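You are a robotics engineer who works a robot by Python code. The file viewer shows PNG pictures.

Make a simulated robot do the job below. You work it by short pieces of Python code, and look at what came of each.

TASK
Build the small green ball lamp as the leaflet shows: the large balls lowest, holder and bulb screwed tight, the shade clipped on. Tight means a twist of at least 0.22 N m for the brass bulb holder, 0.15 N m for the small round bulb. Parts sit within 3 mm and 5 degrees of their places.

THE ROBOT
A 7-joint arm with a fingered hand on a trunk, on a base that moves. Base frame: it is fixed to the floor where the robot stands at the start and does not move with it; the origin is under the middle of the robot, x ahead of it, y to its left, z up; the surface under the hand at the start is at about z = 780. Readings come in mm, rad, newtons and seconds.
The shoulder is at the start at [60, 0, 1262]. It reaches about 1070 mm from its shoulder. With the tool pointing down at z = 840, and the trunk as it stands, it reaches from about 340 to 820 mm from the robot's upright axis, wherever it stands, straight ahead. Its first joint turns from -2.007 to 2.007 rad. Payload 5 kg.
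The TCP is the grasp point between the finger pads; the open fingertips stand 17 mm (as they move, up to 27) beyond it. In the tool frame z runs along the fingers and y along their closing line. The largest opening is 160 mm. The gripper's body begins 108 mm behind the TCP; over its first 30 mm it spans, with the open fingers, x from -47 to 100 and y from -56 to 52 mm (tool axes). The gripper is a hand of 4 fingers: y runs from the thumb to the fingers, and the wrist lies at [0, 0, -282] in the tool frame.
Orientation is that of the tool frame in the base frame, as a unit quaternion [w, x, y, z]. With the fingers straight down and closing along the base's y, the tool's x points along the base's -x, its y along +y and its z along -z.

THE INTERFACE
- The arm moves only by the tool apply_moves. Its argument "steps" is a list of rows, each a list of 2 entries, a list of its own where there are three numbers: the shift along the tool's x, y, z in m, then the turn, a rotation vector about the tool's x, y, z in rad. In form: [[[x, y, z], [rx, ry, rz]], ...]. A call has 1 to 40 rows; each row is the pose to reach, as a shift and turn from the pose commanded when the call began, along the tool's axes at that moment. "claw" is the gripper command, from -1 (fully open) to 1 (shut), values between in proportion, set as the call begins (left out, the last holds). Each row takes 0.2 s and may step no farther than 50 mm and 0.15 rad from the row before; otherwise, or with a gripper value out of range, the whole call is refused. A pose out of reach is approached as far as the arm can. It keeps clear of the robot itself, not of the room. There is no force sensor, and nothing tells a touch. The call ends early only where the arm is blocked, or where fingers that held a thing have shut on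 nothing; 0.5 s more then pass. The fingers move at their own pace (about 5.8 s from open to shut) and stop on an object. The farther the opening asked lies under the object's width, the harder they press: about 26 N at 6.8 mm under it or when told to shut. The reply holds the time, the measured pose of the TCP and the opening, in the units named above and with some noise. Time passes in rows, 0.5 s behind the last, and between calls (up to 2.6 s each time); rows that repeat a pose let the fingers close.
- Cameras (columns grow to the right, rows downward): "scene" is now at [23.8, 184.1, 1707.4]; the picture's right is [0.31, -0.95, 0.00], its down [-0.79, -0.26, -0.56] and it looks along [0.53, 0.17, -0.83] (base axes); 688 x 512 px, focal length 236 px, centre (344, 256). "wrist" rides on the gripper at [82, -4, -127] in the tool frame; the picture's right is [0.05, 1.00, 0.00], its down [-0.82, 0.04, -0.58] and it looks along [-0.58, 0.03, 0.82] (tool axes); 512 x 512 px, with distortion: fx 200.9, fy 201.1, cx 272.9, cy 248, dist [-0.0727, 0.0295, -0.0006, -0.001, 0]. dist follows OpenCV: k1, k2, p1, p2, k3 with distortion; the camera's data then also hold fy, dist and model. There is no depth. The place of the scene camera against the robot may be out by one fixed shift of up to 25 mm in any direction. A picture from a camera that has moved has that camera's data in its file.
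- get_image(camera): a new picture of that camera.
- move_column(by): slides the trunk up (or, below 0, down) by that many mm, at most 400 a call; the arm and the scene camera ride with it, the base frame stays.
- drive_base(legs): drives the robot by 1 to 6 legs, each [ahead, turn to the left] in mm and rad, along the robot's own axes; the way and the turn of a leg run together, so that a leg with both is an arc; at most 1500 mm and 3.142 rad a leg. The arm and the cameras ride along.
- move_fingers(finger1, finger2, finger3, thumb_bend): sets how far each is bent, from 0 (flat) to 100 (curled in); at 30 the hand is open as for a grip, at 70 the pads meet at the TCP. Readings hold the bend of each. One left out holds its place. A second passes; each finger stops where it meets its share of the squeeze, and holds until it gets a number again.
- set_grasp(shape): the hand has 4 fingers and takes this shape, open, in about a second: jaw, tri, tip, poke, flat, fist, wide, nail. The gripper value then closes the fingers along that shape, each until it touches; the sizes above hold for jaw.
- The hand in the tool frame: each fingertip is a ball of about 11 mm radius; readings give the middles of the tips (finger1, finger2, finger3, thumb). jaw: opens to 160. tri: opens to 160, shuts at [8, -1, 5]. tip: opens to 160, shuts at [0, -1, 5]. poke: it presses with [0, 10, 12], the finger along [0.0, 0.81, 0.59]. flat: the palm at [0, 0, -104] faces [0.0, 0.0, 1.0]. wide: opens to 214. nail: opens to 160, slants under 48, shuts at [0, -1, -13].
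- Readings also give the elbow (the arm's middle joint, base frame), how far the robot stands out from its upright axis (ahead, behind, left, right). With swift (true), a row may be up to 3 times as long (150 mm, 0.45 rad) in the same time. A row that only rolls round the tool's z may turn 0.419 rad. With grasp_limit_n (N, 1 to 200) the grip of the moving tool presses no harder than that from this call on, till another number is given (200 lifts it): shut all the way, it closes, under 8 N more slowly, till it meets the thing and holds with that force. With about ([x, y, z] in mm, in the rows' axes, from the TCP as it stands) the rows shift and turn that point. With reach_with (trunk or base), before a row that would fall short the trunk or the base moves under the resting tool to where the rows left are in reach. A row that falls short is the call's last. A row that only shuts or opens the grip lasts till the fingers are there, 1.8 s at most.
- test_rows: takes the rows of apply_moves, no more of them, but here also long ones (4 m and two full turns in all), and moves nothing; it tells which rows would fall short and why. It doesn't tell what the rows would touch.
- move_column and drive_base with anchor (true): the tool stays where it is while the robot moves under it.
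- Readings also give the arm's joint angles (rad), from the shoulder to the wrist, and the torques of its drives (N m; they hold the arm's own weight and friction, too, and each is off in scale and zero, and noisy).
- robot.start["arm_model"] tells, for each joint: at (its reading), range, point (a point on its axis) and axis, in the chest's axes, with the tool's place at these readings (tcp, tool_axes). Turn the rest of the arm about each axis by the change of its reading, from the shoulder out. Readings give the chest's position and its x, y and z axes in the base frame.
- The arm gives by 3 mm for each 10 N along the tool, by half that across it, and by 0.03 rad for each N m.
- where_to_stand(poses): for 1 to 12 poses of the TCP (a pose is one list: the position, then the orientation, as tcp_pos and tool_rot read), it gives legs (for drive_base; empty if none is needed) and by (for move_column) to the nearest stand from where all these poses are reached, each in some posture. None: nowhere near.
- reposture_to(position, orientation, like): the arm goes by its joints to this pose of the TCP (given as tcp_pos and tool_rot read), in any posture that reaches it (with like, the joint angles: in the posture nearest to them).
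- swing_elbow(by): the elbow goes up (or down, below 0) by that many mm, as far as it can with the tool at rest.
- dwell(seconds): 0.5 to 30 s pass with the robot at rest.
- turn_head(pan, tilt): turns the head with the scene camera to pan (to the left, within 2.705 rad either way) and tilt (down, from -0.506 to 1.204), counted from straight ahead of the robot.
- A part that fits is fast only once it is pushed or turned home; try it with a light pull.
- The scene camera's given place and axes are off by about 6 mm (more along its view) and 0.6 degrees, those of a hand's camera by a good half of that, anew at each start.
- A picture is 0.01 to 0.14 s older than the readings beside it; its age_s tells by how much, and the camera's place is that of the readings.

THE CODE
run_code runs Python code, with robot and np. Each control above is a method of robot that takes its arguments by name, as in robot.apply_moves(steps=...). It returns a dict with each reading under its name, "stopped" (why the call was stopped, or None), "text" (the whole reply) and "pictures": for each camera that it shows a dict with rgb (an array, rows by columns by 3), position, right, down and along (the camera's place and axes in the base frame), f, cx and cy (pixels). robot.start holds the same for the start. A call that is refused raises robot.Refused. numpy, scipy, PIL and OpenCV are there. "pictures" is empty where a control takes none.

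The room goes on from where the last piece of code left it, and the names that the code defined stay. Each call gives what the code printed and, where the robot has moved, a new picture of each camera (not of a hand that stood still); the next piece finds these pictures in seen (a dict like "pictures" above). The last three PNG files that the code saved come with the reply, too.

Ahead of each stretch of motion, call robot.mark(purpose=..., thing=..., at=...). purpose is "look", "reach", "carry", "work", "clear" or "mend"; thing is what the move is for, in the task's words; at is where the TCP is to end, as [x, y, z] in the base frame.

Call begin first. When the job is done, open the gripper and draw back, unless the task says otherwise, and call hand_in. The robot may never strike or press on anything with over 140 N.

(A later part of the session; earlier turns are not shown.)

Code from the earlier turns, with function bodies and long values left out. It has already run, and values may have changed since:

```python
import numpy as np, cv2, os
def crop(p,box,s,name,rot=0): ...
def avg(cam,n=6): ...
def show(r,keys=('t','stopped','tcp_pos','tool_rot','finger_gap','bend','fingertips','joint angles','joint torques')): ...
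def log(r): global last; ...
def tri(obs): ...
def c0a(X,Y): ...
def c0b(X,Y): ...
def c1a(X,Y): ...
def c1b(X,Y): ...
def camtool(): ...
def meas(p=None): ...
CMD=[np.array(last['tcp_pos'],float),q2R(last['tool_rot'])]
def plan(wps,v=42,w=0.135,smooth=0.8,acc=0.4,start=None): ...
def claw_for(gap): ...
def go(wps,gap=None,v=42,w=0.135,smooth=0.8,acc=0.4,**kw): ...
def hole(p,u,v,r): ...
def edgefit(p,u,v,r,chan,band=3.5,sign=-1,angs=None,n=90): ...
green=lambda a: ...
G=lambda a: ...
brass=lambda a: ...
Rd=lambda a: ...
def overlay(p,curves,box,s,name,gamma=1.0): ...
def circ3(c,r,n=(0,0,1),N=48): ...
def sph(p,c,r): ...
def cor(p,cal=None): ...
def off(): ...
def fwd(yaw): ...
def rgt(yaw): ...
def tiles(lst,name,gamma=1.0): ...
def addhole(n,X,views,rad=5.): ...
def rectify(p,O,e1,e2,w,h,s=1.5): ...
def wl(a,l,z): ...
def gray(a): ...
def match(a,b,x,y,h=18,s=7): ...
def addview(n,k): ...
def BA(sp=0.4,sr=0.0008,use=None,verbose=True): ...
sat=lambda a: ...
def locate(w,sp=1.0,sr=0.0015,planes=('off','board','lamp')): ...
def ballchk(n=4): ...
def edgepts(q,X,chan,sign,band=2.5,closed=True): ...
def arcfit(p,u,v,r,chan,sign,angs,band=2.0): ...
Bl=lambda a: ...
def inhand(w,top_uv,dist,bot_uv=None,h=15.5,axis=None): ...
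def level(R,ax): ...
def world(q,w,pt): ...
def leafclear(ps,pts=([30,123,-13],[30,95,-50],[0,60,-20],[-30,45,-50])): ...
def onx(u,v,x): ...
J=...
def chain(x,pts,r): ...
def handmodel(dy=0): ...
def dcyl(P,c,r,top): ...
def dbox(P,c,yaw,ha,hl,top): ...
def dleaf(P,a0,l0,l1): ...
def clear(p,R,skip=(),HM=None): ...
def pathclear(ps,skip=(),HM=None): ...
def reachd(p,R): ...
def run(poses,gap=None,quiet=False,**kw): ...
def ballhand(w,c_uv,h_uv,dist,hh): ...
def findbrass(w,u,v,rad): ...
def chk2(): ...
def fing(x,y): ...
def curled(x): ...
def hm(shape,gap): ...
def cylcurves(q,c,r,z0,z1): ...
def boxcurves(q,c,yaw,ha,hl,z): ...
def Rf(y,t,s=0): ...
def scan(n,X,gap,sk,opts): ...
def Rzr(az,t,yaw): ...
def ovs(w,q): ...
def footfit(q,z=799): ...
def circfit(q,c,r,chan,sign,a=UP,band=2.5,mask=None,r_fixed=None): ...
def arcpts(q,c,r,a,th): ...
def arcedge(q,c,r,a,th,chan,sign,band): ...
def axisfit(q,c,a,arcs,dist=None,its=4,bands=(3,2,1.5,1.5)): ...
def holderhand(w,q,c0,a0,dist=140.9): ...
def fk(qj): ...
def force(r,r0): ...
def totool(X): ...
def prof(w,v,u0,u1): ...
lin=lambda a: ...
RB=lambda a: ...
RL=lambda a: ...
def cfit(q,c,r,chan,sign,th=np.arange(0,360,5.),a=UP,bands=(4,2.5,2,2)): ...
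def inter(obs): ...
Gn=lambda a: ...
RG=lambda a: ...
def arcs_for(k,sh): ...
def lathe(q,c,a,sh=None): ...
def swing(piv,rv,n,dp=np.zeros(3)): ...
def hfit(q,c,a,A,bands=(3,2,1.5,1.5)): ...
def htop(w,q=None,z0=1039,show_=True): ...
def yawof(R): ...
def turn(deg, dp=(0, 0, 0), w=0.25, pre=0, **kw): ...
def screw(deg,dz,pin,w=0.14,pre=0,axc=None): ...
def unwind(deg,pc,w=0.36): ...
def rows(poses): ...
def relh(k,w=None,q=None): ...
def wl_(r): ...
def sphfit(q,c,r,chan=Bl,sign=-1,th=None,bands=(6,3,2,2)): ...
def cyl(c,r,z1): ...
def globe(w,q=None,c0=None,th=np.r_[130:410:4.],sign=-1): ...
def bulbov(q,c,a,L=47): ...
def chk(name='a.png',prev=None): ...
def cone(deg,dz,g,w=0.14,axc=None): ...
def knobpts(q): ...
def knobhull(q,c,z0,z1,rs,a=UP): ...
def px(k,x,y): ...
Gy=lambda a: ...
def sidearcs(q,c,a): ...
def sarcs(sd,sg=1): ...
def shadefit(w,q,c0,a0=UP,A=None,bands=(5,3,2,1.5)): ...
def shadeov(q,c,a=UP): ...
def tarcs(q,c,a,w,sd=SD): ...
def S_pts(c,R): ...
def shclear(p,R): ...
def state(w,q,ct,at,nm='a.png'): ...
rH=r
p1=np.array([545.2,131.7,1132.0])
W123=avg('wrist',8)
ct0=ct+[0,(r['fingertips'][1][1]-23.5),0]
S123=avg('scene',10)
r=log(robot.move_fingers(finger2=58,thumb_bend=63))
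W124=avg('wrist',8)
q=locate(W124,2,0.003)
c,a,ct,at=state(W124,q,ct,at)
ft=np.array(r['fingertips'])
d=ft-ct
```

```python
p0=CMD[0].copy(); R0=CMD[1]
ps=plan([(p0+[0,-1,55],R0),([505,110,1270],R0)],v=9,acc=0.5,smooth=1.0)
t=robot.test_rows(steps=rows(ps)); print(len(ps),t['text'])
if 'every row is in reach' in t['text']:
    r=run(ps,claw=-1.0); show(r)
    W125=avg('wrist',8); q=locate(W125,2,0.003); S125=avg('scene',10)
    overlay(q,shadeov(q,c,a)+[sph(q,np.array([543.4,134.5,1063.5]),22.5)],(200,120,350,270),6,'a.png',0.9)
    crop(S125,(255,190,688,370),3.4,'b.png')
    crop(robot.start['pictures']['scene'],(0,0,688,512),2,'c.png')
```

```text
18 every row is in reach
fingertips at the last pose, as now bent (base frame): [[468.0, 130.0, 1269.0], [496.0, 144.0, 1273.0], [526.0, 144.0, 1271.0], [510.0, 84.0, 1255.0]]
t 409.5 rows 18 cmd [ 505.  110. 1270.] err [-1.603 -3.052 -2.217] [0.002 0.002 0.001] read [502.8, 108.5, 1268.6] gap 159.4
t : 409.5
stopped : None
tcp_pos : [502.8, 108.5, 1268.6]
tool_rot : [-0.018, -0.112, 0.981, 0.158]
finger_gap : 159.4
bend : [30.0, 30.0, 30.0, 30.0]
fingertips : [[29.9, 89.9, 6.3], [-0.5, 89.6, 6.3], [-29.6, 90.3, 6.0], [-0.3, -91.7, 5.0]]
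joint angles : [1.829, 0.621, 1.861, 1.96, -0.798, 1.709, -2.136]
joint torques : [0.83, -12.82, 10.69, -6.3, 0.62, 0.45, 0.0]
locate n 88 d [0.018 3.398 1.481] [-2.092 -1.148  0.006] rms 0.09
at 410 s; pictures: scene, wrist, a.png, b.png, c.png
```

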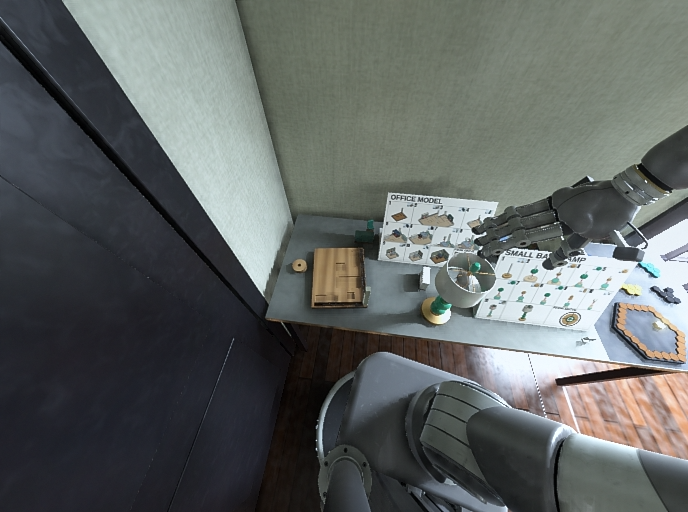

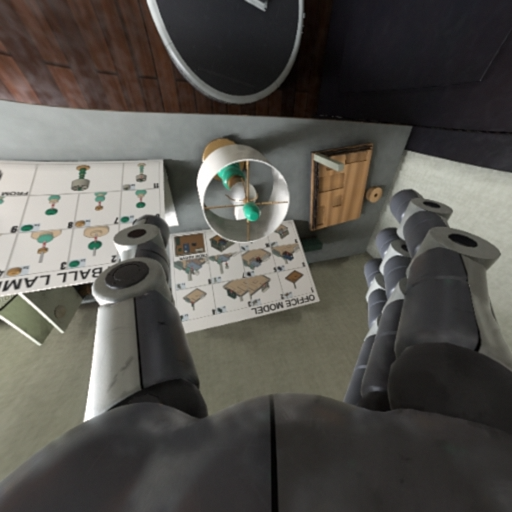

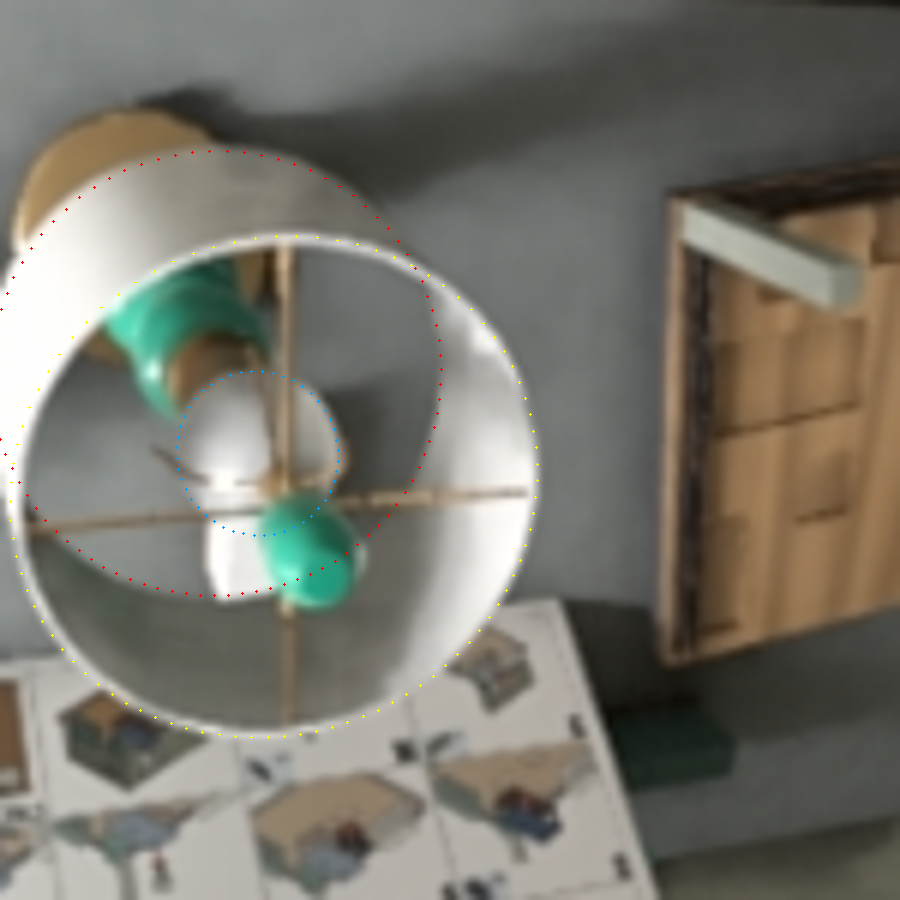

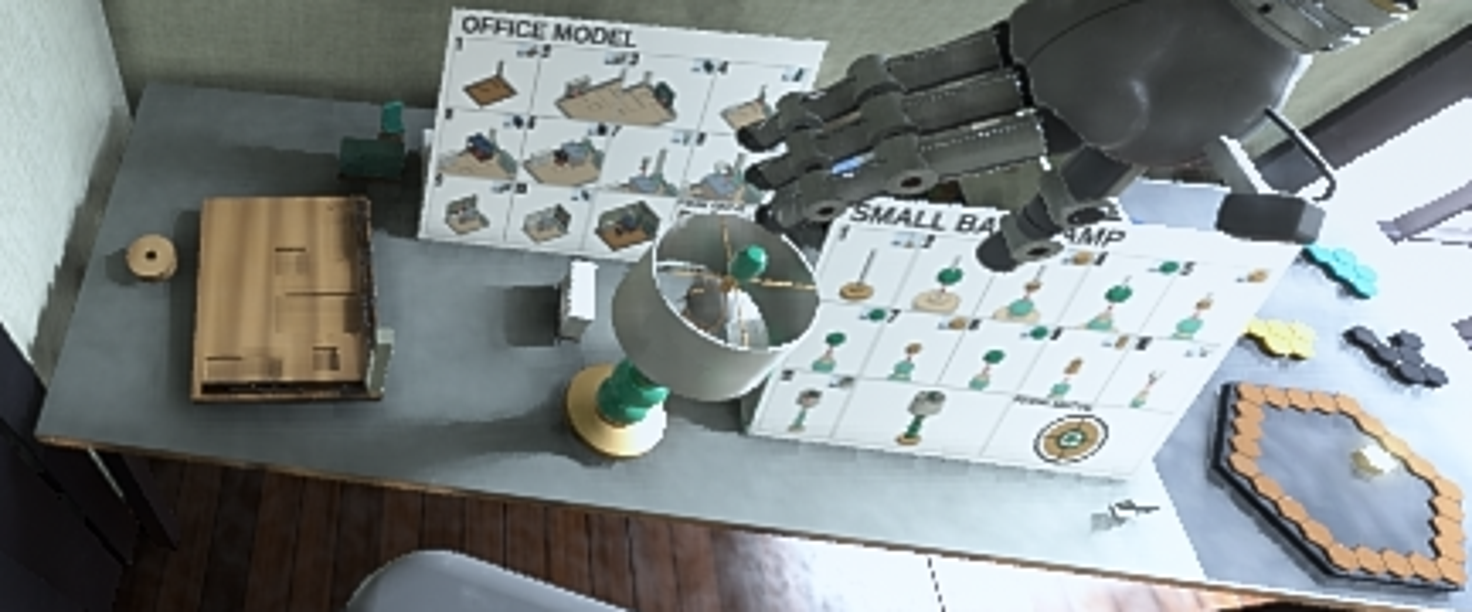

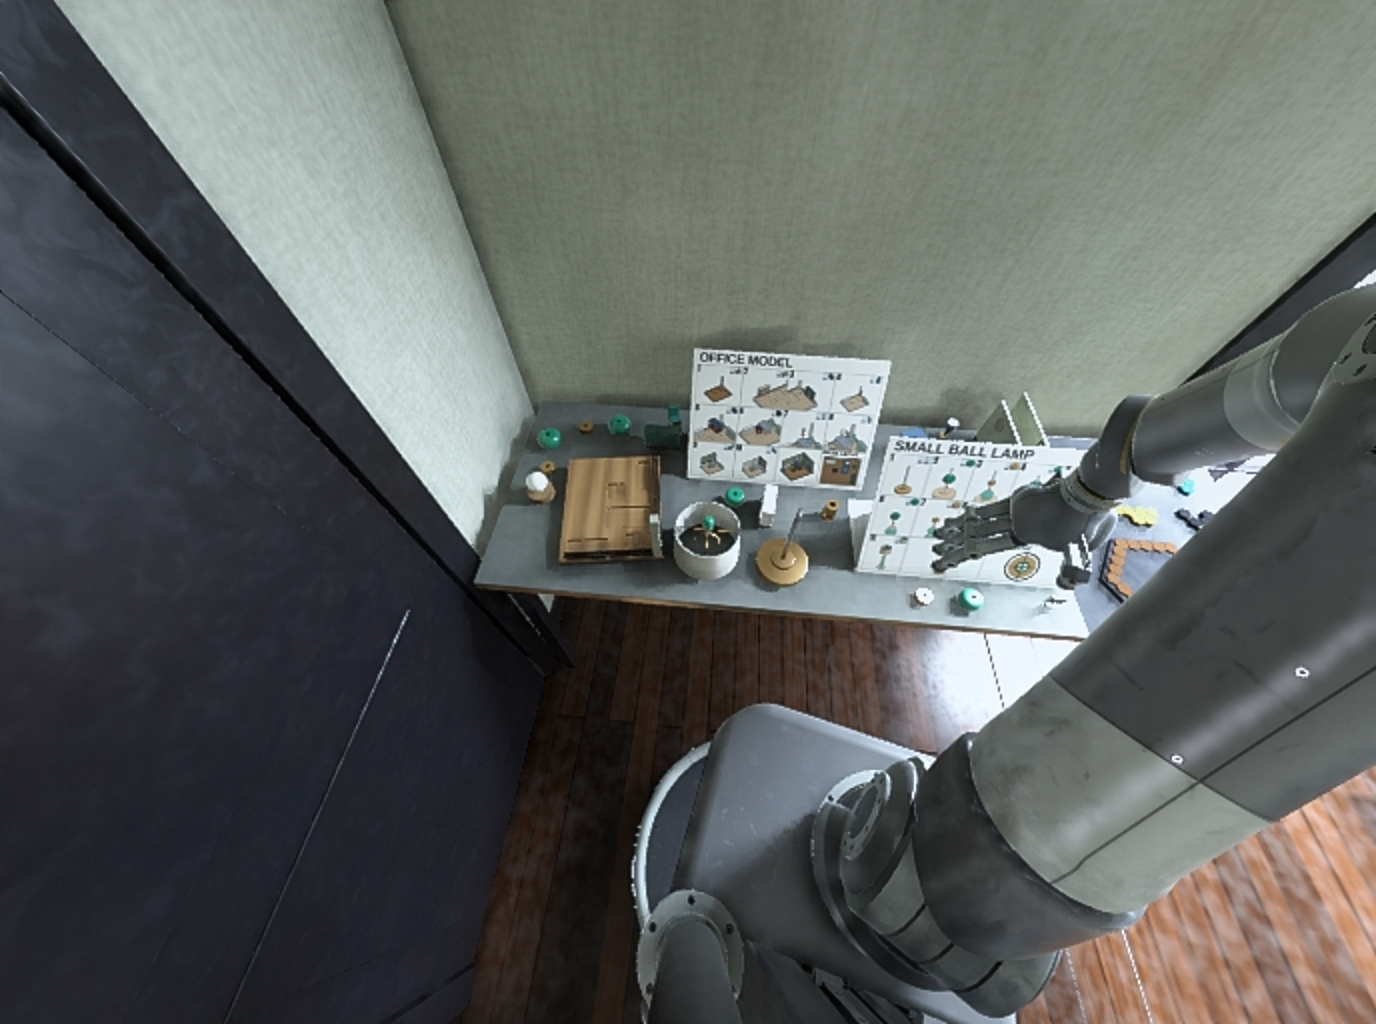

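Request:
hand_in()

```text
Handed in.
```

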